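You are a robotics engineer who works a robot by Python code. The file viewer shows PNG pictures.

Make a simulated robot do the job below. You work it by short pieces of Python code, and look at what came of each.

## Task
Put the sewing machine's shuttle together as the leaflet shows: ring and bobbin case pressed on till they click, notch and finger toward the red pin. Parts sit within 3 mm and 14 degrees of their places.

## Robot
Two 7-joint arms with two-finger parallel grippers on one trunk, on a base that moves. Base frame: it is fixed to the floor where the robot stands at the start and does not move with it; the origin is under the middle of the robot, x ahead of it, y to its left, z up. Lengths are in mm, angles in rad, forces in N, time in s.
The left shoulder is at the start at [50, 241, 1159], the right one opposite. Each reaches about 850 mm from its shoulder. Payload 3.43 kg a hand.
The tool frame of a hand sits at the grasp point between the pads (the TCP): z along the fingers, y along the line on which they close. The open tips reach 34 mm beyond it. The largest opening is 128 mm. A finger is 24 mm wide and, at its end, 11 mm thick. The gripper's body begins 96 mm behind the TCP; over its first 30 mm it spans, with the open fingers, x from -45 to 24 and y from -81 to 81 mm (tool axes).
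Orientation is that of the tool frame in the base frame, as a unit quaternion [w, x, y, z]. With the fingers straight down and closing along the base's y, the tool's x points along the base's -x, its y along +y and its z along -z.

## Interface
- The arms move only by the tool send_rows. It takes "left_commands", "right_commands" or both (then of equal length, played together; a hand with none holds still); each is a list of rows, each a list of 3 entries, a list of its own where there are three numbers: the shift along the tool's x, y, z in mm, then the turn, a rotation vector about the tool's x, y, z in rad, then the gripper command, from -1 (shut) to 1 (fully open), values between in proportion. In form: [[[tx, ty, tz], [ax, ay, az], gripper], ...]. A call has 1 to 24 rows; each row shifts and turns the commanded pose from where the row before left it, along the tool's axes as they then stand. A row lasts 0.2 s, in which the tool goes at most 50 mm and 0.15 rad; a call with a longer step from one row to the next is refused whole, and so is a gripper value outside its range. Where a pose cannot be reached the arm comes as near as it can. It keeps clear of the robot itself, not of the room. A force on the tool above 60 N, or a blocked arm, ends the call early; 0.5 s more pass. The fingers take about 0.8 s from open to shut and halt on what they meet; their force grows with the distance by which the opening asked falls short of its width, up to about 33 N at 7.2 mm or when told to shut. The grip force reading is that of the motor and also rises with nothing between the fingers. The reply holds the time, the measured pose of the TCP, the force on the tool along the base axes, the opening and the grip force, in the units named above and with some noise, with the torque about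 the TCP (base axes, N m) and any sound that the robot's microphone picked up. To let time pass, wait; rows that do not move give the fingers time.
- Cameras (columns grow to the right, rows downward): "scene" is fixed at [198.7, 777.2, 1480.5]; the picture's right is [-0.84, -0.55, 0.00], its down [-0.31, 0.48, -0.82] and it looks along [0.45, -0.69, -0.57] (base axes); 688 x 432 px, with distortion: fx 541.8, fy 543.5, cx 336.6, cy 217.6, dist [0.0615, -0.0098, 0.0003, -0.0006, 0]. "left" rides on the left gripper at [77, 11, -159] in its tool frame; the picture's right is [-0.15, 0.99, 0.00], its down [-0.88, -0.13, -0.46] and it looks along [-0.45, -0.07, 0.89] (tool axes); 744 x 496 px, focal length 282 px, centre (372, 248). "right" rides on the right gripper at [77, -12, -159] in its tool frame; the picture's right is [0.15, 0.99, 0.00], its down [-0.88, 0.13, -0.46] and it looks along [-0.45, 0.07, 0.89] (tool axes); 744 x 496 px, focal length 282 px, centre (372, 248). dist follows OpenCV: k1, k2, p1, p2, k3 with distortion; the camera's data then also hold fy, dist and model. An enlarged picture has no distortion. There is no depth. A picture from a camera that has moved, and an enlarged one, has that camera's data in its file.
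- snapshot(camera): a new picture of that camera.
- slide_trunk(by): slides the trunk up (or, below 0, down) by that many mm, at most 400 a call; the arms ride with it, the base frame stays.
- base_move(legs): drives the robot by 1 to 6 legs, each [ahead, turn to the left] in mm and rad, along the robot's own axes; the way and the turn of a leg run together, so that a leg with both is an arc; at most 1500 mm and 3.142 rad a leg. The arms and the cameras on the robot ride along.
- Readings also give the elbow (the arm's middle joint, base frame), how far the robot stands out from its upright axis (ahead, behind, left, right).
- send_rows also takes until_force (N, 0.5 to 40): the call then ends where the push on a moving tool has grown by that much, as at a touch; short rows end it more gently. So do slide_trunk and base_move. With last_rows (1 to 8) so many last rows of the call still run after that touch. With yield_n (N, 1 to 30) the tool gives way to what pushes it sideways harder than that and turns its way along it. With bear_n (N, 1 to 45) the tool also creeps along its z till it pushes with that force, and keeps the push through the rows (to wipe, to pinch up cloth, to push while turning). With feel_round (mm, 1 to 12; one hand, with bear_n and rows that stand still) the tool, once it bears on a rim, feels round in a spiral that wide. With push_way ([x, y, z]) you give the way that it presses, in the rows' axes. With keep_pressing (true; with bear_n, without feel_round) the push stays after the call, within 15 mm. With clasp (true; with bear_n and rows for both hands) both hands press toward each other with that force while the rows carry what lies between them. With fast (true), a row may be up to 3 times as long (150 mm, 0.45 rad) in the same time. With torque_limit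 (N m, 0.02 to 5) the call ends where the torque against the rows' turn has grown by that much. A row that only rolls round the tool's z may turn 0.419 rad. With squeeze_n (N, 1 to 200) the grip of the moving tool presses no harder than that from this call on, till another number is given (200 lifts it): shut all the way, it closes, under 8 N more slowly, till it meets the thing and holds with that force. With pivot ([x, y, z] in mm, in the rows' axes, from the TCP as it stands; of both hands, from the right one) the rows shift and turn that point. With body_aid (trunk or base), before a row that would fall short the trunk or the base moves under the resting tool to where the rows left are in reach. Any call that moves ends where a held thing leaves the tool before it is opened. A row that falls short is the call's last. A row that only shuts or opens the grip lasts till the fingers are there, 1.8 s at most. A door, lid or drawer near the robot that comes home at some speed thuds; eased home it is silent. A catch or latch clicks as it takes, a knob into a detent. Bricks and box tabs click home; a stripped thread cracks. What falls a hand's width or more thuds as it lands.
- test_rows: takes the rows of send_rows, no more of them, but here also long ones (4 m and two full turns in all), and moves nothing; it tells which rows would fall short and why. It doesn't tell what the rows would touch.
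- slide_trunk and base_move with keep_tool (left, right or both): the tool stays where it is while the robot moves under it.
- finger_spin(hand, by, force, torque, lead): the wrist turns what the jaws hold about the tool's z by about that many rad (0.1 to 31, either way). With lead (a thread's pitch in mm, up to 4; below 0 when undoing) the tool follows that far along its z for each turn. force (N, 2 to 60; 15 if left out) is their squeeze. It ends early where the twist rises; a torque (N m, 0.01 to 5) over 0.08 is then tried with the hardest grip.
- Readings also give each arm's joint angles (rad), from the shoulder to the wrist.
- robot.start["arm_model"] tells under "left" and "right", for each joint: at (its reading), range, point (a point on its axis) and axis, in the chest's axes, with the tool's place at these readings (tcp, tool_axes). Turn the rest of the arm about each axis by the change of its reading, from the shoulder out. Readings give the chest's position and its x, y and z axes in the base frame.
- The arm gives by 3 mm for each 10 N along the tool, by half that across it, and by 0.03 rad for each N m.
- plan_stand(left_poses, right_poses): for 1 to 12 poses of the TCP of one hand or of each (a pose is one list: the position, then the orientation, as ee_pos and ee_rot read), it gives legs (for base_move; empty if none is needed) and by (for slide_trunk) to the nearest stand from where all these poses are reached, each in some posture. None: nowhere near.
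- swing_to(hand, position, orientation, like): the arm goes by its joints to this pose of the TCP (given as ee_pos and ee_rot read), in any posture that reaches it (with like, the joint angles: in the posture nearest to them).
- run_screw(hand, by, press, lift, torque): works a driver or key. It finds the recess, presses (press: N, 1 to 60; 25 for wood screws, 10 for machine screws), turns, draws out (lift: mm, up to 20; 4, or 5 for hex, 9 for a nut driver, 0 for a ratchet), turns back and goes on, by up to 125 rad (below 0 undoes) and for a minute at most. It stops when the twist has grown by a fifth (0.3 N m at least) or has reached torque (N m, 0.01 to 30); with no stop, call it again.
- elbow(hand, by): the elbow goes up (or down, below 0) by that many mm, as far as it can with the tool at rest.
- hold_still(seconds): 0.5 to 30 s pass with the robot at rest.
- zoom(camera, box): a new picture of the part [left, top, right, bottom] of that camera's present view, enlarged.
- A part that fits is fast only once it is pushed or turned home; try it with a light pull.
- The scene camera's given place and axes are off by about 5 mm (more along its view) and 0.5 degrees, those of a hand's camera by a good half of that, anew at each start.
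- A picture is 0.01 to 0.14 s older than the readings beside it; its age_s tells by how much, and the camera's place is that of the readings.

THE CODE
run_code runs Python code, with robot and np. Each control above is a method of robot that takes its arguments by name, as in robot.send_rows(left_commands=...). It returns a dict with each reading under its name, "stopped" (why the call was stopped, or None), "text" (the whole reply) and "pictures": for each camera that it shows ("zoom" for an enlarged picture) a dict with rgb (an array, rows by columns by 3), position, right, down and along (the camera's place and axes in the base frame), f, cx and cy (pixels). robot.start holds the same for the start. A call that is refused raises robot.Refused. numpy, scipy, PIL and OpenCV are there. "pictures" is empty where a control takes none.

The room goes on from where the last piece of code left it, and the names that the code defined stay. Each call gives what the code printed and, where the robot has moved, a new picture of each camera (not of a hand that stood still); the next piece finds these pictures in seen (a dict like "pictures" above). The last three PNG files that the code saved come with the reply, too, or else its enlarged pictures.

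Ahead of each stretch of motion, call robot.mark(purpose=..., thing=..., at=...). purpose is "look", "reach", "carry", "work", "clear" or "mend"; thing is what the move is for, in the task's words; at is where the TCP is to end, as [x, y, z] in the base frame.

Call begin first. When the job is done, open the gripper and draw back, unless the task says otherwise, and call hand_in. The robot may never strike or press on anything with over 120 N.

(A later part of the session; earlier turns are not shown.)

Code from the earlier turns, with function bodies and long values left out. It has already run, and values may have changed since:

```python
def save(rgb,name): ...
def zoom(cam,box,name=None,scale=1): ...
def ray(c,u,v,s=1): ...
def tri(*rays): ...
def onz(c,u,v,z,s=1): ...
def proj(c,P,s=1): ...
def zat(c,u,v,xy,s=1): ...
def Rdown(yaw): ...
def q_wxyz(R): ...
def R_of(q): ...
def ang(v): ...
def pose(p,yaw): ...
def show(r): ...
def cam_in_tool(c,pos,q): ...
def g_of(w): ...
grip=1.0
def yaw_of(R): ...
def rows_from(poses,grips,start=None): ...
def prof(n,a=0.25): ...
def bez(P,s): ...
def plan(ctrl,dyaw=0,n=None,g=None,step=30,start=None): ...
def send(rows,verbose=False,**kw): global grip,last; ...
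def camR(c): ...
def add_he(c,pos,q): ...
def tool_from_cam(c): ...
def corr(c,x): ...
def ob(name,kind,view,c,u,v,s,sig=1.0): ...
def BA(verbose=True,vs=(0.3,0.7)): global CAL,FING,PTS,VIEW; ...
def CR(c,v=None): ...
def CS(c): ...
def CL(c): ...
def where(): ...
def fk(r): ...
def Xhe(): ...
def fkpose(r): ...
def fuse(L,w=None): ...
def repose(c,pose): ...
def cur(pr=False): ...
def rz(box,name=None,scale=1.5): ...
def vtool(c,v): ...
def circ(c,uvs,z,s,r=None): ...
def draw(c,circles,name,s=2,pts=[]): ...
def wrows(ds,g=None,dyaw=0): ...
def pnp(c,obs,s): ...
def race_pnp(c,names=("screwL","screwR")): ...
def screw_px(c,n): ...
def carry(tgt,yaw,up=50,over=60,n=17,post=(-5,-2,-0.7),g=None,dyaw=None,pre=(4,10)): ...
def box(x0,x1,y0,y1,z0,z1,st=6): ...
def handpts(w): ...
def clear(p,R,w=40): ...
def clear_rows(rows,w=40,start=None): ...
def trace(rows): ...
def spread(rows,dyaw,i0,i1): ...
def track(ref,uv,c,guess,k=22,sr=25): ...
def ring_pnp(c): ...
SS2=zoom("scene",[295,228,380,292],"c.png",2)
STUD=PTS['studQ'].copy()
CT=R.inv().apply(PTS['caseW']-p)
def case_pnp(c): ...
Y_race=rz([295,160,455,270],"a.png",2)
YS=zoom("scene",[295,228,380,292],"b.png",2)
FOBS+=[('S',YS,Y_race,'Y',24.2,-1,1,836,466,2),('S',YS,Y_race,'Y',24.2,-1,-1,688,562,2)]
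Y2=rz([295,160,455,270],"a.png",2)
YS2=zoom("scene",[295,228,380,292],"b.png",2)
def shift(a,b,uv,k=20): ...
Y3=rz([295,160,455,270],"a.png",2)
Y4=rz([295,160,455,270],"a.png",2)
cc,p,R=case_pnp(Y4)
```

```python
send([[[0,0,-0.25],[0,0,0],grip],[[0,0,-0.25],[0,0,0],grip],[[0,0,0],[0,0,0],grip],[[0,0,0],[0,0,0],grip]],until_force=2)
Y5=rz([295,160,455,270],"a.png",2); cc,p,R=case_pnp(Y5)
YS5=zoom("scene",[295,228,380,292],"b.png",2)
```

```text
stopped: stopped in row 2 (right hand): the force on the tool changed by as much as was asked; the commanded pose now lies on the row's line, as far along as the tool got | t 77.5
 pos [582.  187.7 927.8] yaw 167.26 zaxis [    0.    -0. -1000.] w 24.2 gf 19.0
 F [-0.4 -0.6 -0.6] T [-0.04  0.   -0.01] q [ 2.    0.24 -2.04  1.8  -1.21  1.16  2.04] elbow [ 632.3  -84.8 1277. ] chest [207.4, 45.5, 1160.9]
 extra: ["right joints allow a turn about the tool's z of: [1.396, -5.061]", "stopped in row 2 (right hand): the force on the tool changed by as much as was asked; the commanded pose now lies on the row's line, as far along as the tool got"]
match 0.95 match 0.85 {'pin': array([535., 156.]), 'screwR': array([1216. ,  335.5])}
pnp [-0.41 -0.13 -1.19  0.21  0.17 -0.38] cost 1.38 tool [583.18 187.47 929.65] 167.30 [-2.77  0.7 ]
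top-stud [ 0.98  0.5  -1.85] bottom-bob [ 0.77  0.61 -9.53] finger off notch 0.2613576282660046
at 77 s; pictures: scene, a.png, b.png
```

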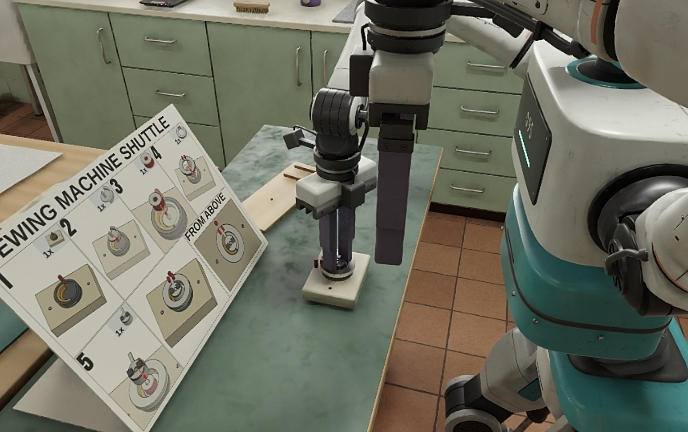

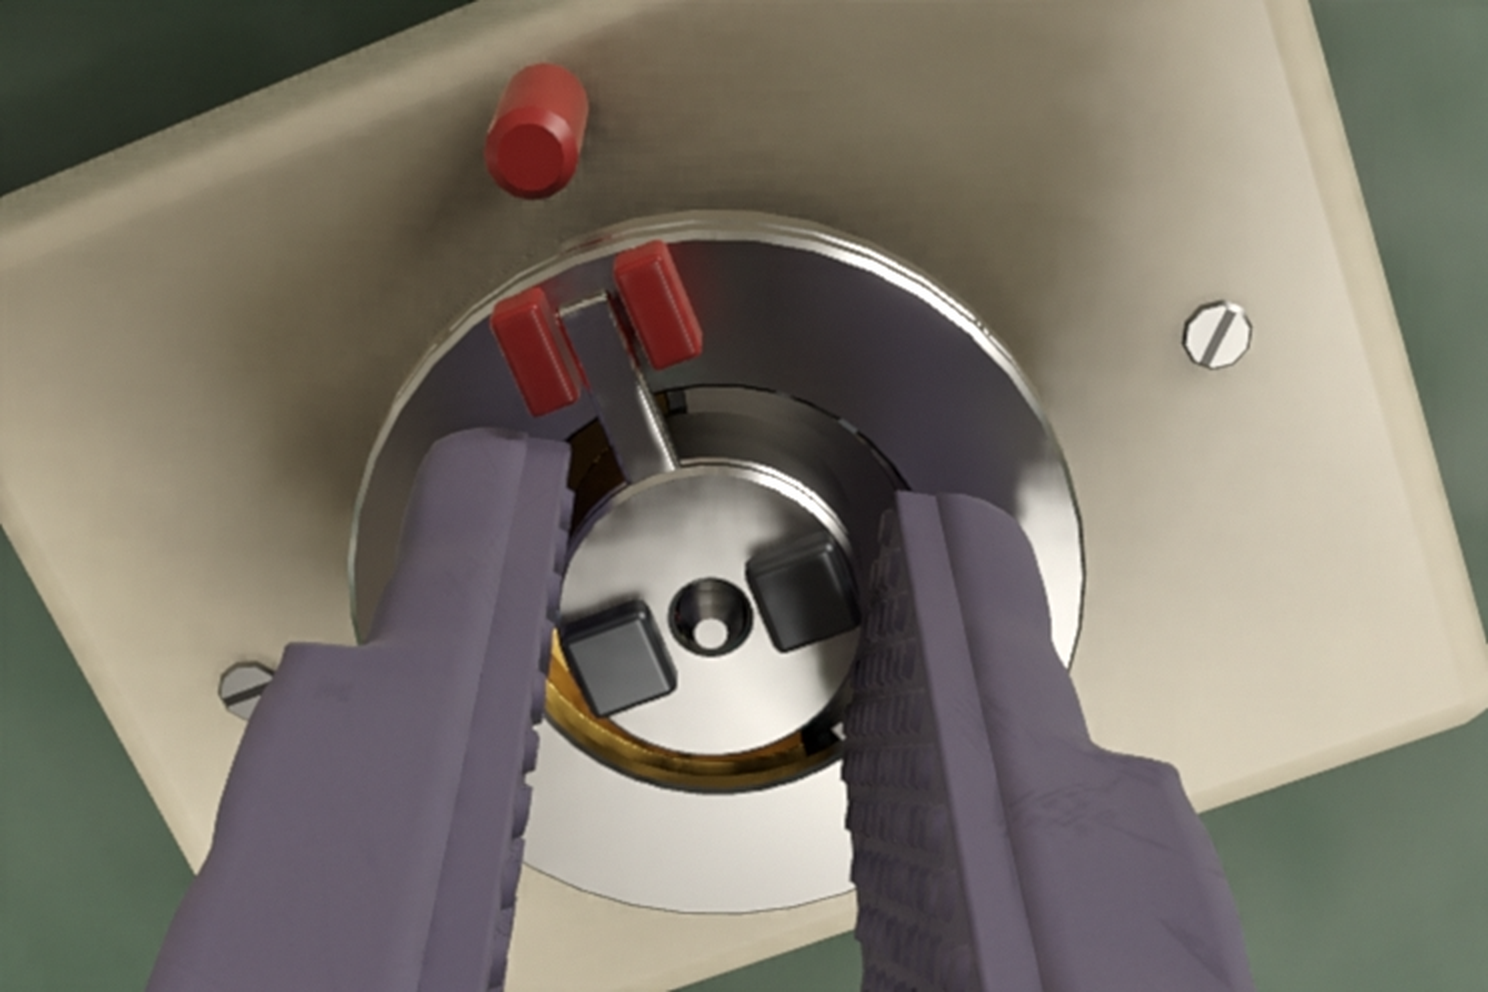

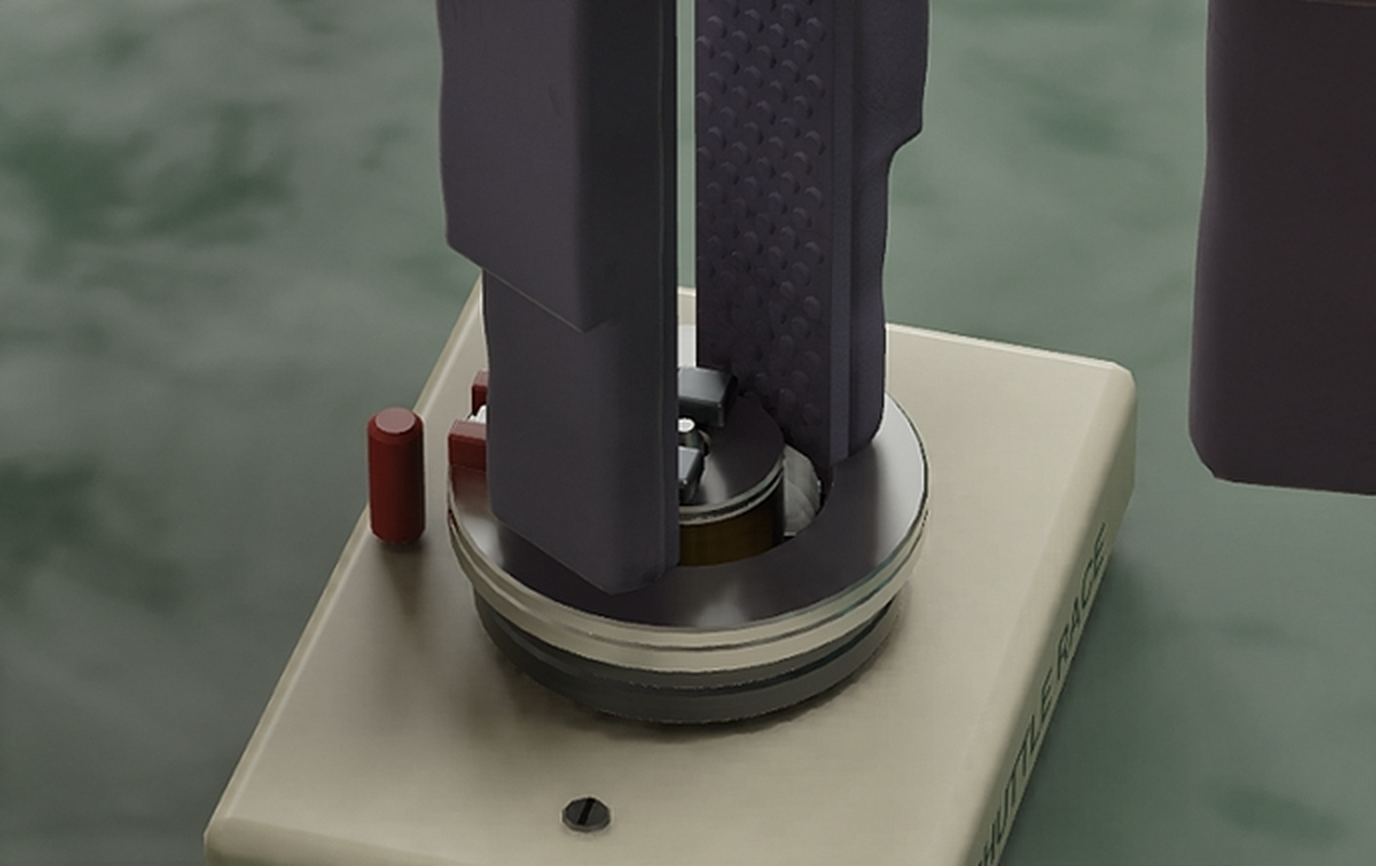

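```python
p,R=cur()
robot.mark(purpose="clear",thing="bobbin case",at=list(p+[0,0,125]))
send([[[0,0,0],[0,0,0],g_of(36)]])
rows=[[[0,0,-d],[0,0,0],g_of(w)] for d,w in ((5,36),(14,36),(26,60),(30,90),(28,115),(16,128),(6,128))]
t=robot.test_rows(right_commands=rows)['text']; print(t); assert 'every row' in t
send(rows)
Zf=rz([325,145,430,215],"a.png",2)
ZSf=zoom("scene",[295,228,380,292],"b.png",2)
```

```text
stopped: None | t 78.3
 pos [582.4 189.6 926.9] yaw 167.37 zaxis [    0.    -0. -1000.] w 36.1 gf 0.0
 F [-0.9 -0.3  0.5] T [ 0.01  0.02 -0.02] q [ 2.    0.24 -2.03  1.8  -1.21  1.16  2.04] elbow [ 633.6  -86.8 1278.8] chest [207.4, 45.5, 1160.9]
 extra: ["right joints allow a turn about the tool's z of: [1.396, -5.061]"]
every row is in reach
stopped: None | t 80.2
 pos [ 580.9  186.7 1052.9] yaw 167.26 zaxis [    0.9     7.9 -1000. ] w 127.6 gf 0.0
 F [0.2 0.5 0.7] T [-0.02  0.02  0.02] q [ 2.18  0.29 -1.86  1.73 -1.01  1.4   1.96] elbow [ 610.9 -110.9 1326.5] chest [207.4, 45.5, 1160.9]
 extra: ["right joints allow a turn about the tool's z of: [1.571, -5.061]"]
at 80 s; pictures: scene, right, a.png, b.png
```

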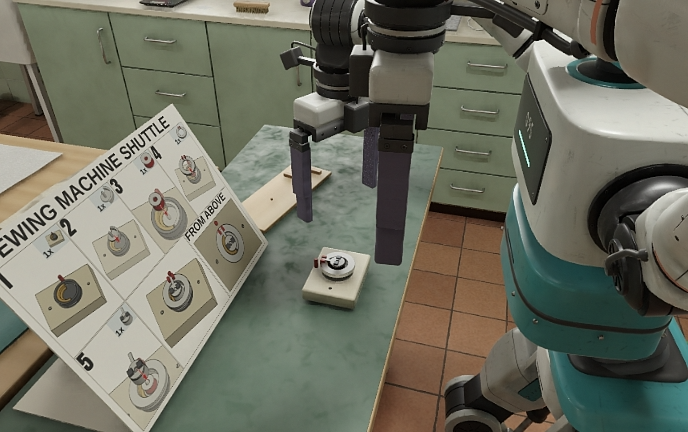

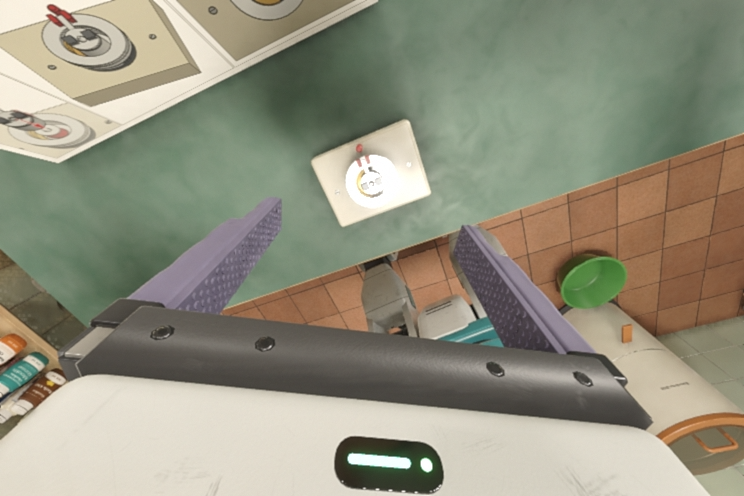

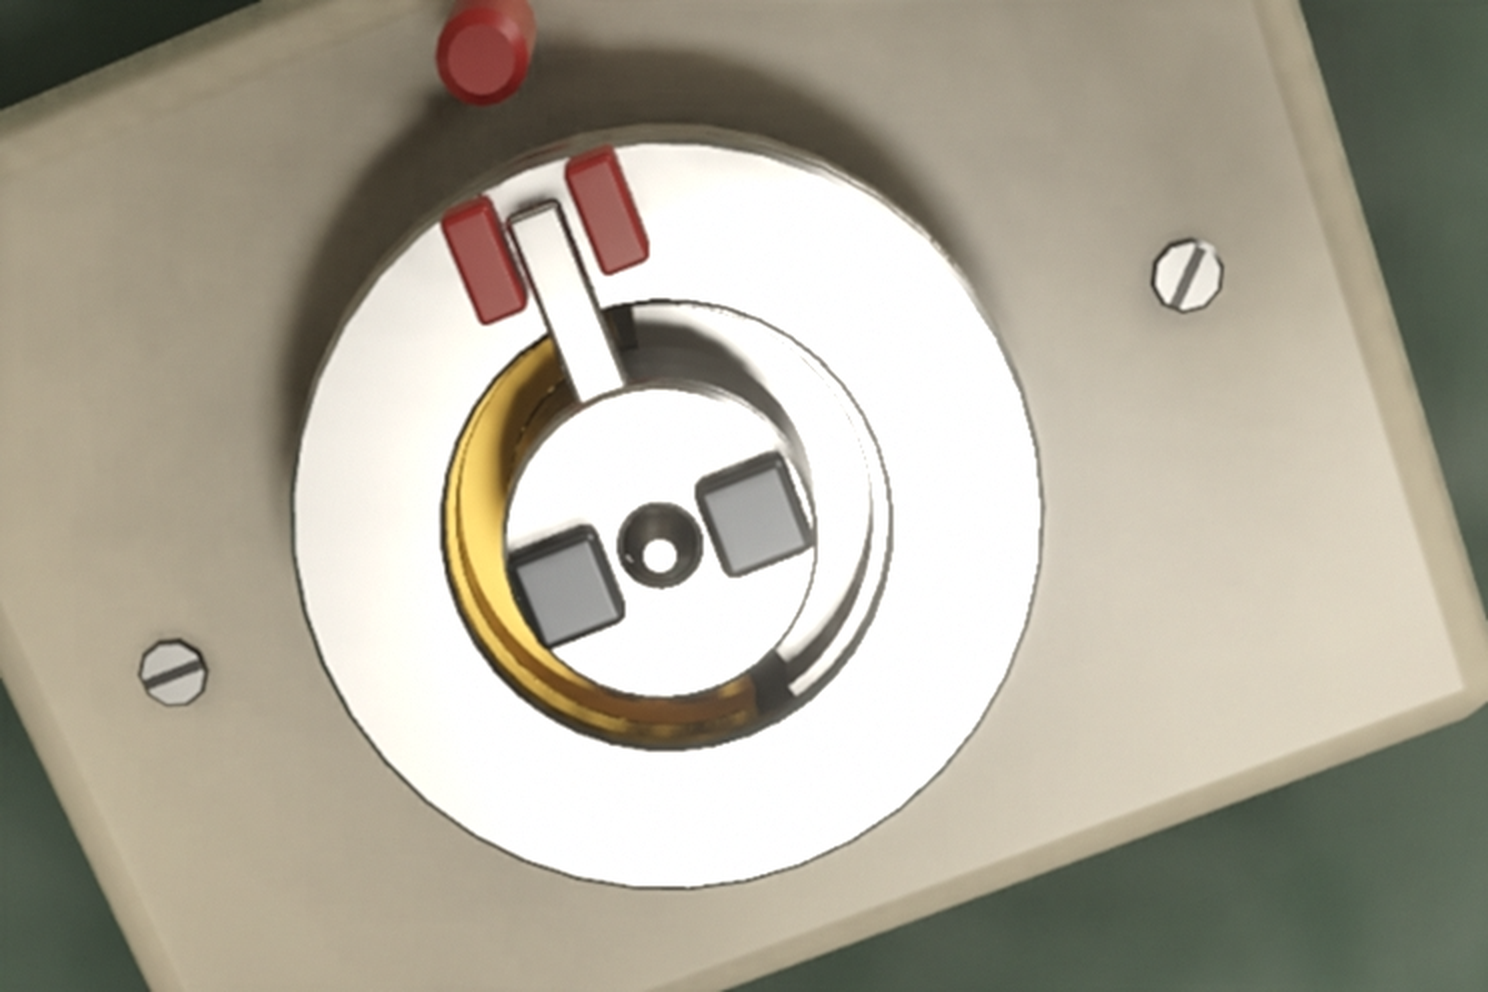

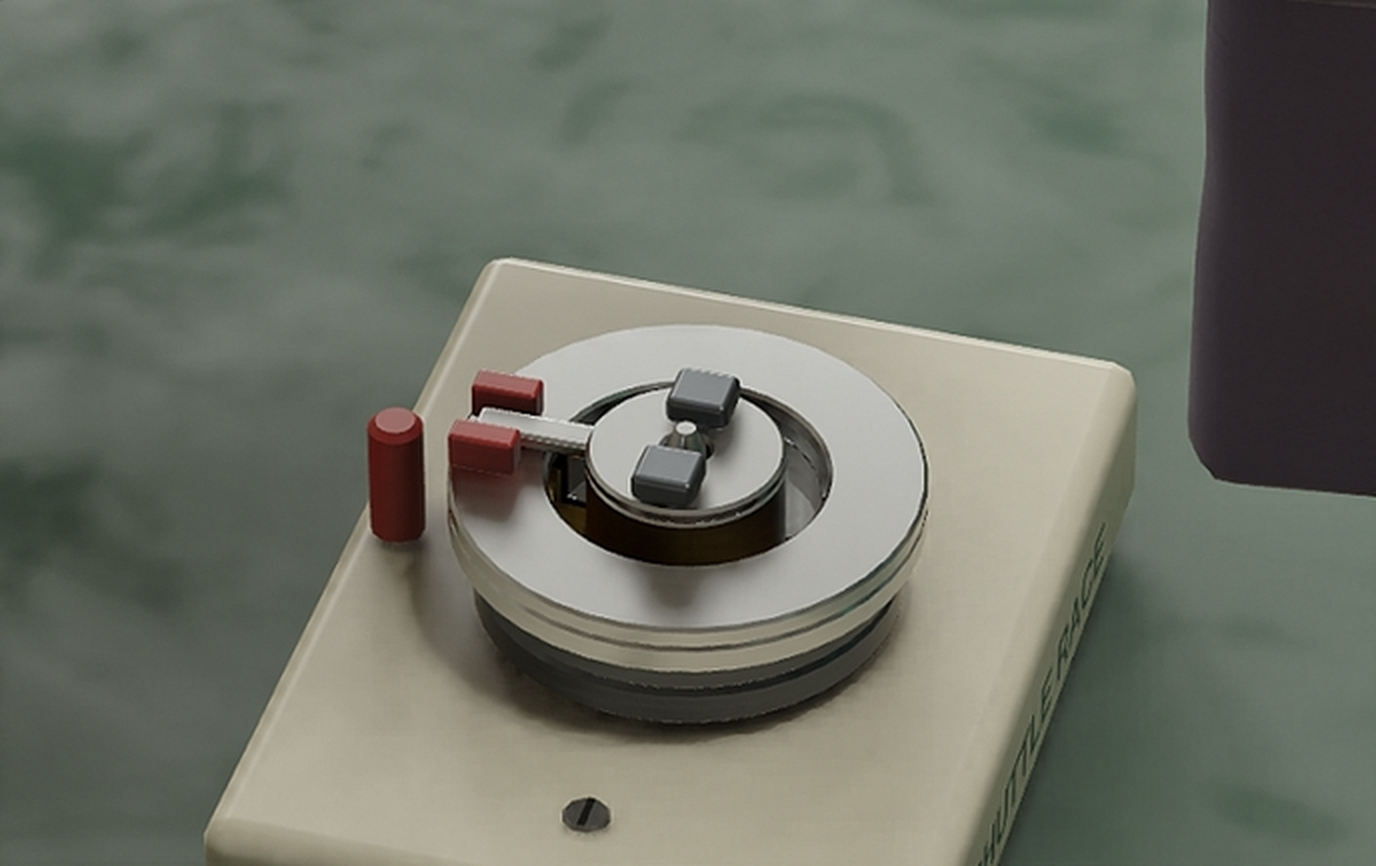

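```python
ob("screwR",'R','Z',Zf,1188,275,2);ob("screwL",'R','Z',Zf,173,672,2);ob("pin",'R','Z',Zf,481,58,2)
for n,a,b in [("studF",(659,557),(685,427)),("nAF",(483,264),(485,431)),("nBF",(606,214),(508,381)),("ftF",(532,211),(482,413)),("b1F",(754,518),(703,384)),("b2F",(568,591),(668,463))]:
    ob(n,'R','Z',Zf,*a,2); ob(n,'S','S',ZSf,*b,2)
BA(False,vs=(0.8,1.2)); RC=np.r_[((PTS['screwL']+PTS['screwR'])/2)[:2],PTS['race'][2]]
print("stud-race",PTS['studF']-RC,"earlier stud z",PTS['studQ'][2]-RC[2])
print("case-race",(PTS['b1F']+PTS['b2F'])/2-RC)
print("pin",ang(PTS['pin']-RC),"notch",ang((PTS['nAF']+PTS['nBF'])/2-RC),"finger",ang(PTS['ftF']-PTS['studF']))
cZ=CR(Zf,'Z'); print("ring",circ(cZ,[(441,522),(892,525),(667,750),(667,299)],893.9,2)[0][:2]-RC[:2])
print("hook ends",[ang(onz(cZ,*uv,890,2)-PTS['studF']) for uv in ((634,310),(795,695))])
```

```text
stud-race [-0.2   0.54 11.23] earlier stud z 11.068035372680242
case-race [ 0.01  0.36 11.57]
pin 17.271045776813388 notch 17.395065280309222 finger 16.61574353544006
ring [-0.12 -0.02]
hook ends [2.873036384901997, -146.55743618427917]
at 80 s; pictures: none, as the robot has not moved
```

Request:
hand_in()

```text
Handed in.
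```

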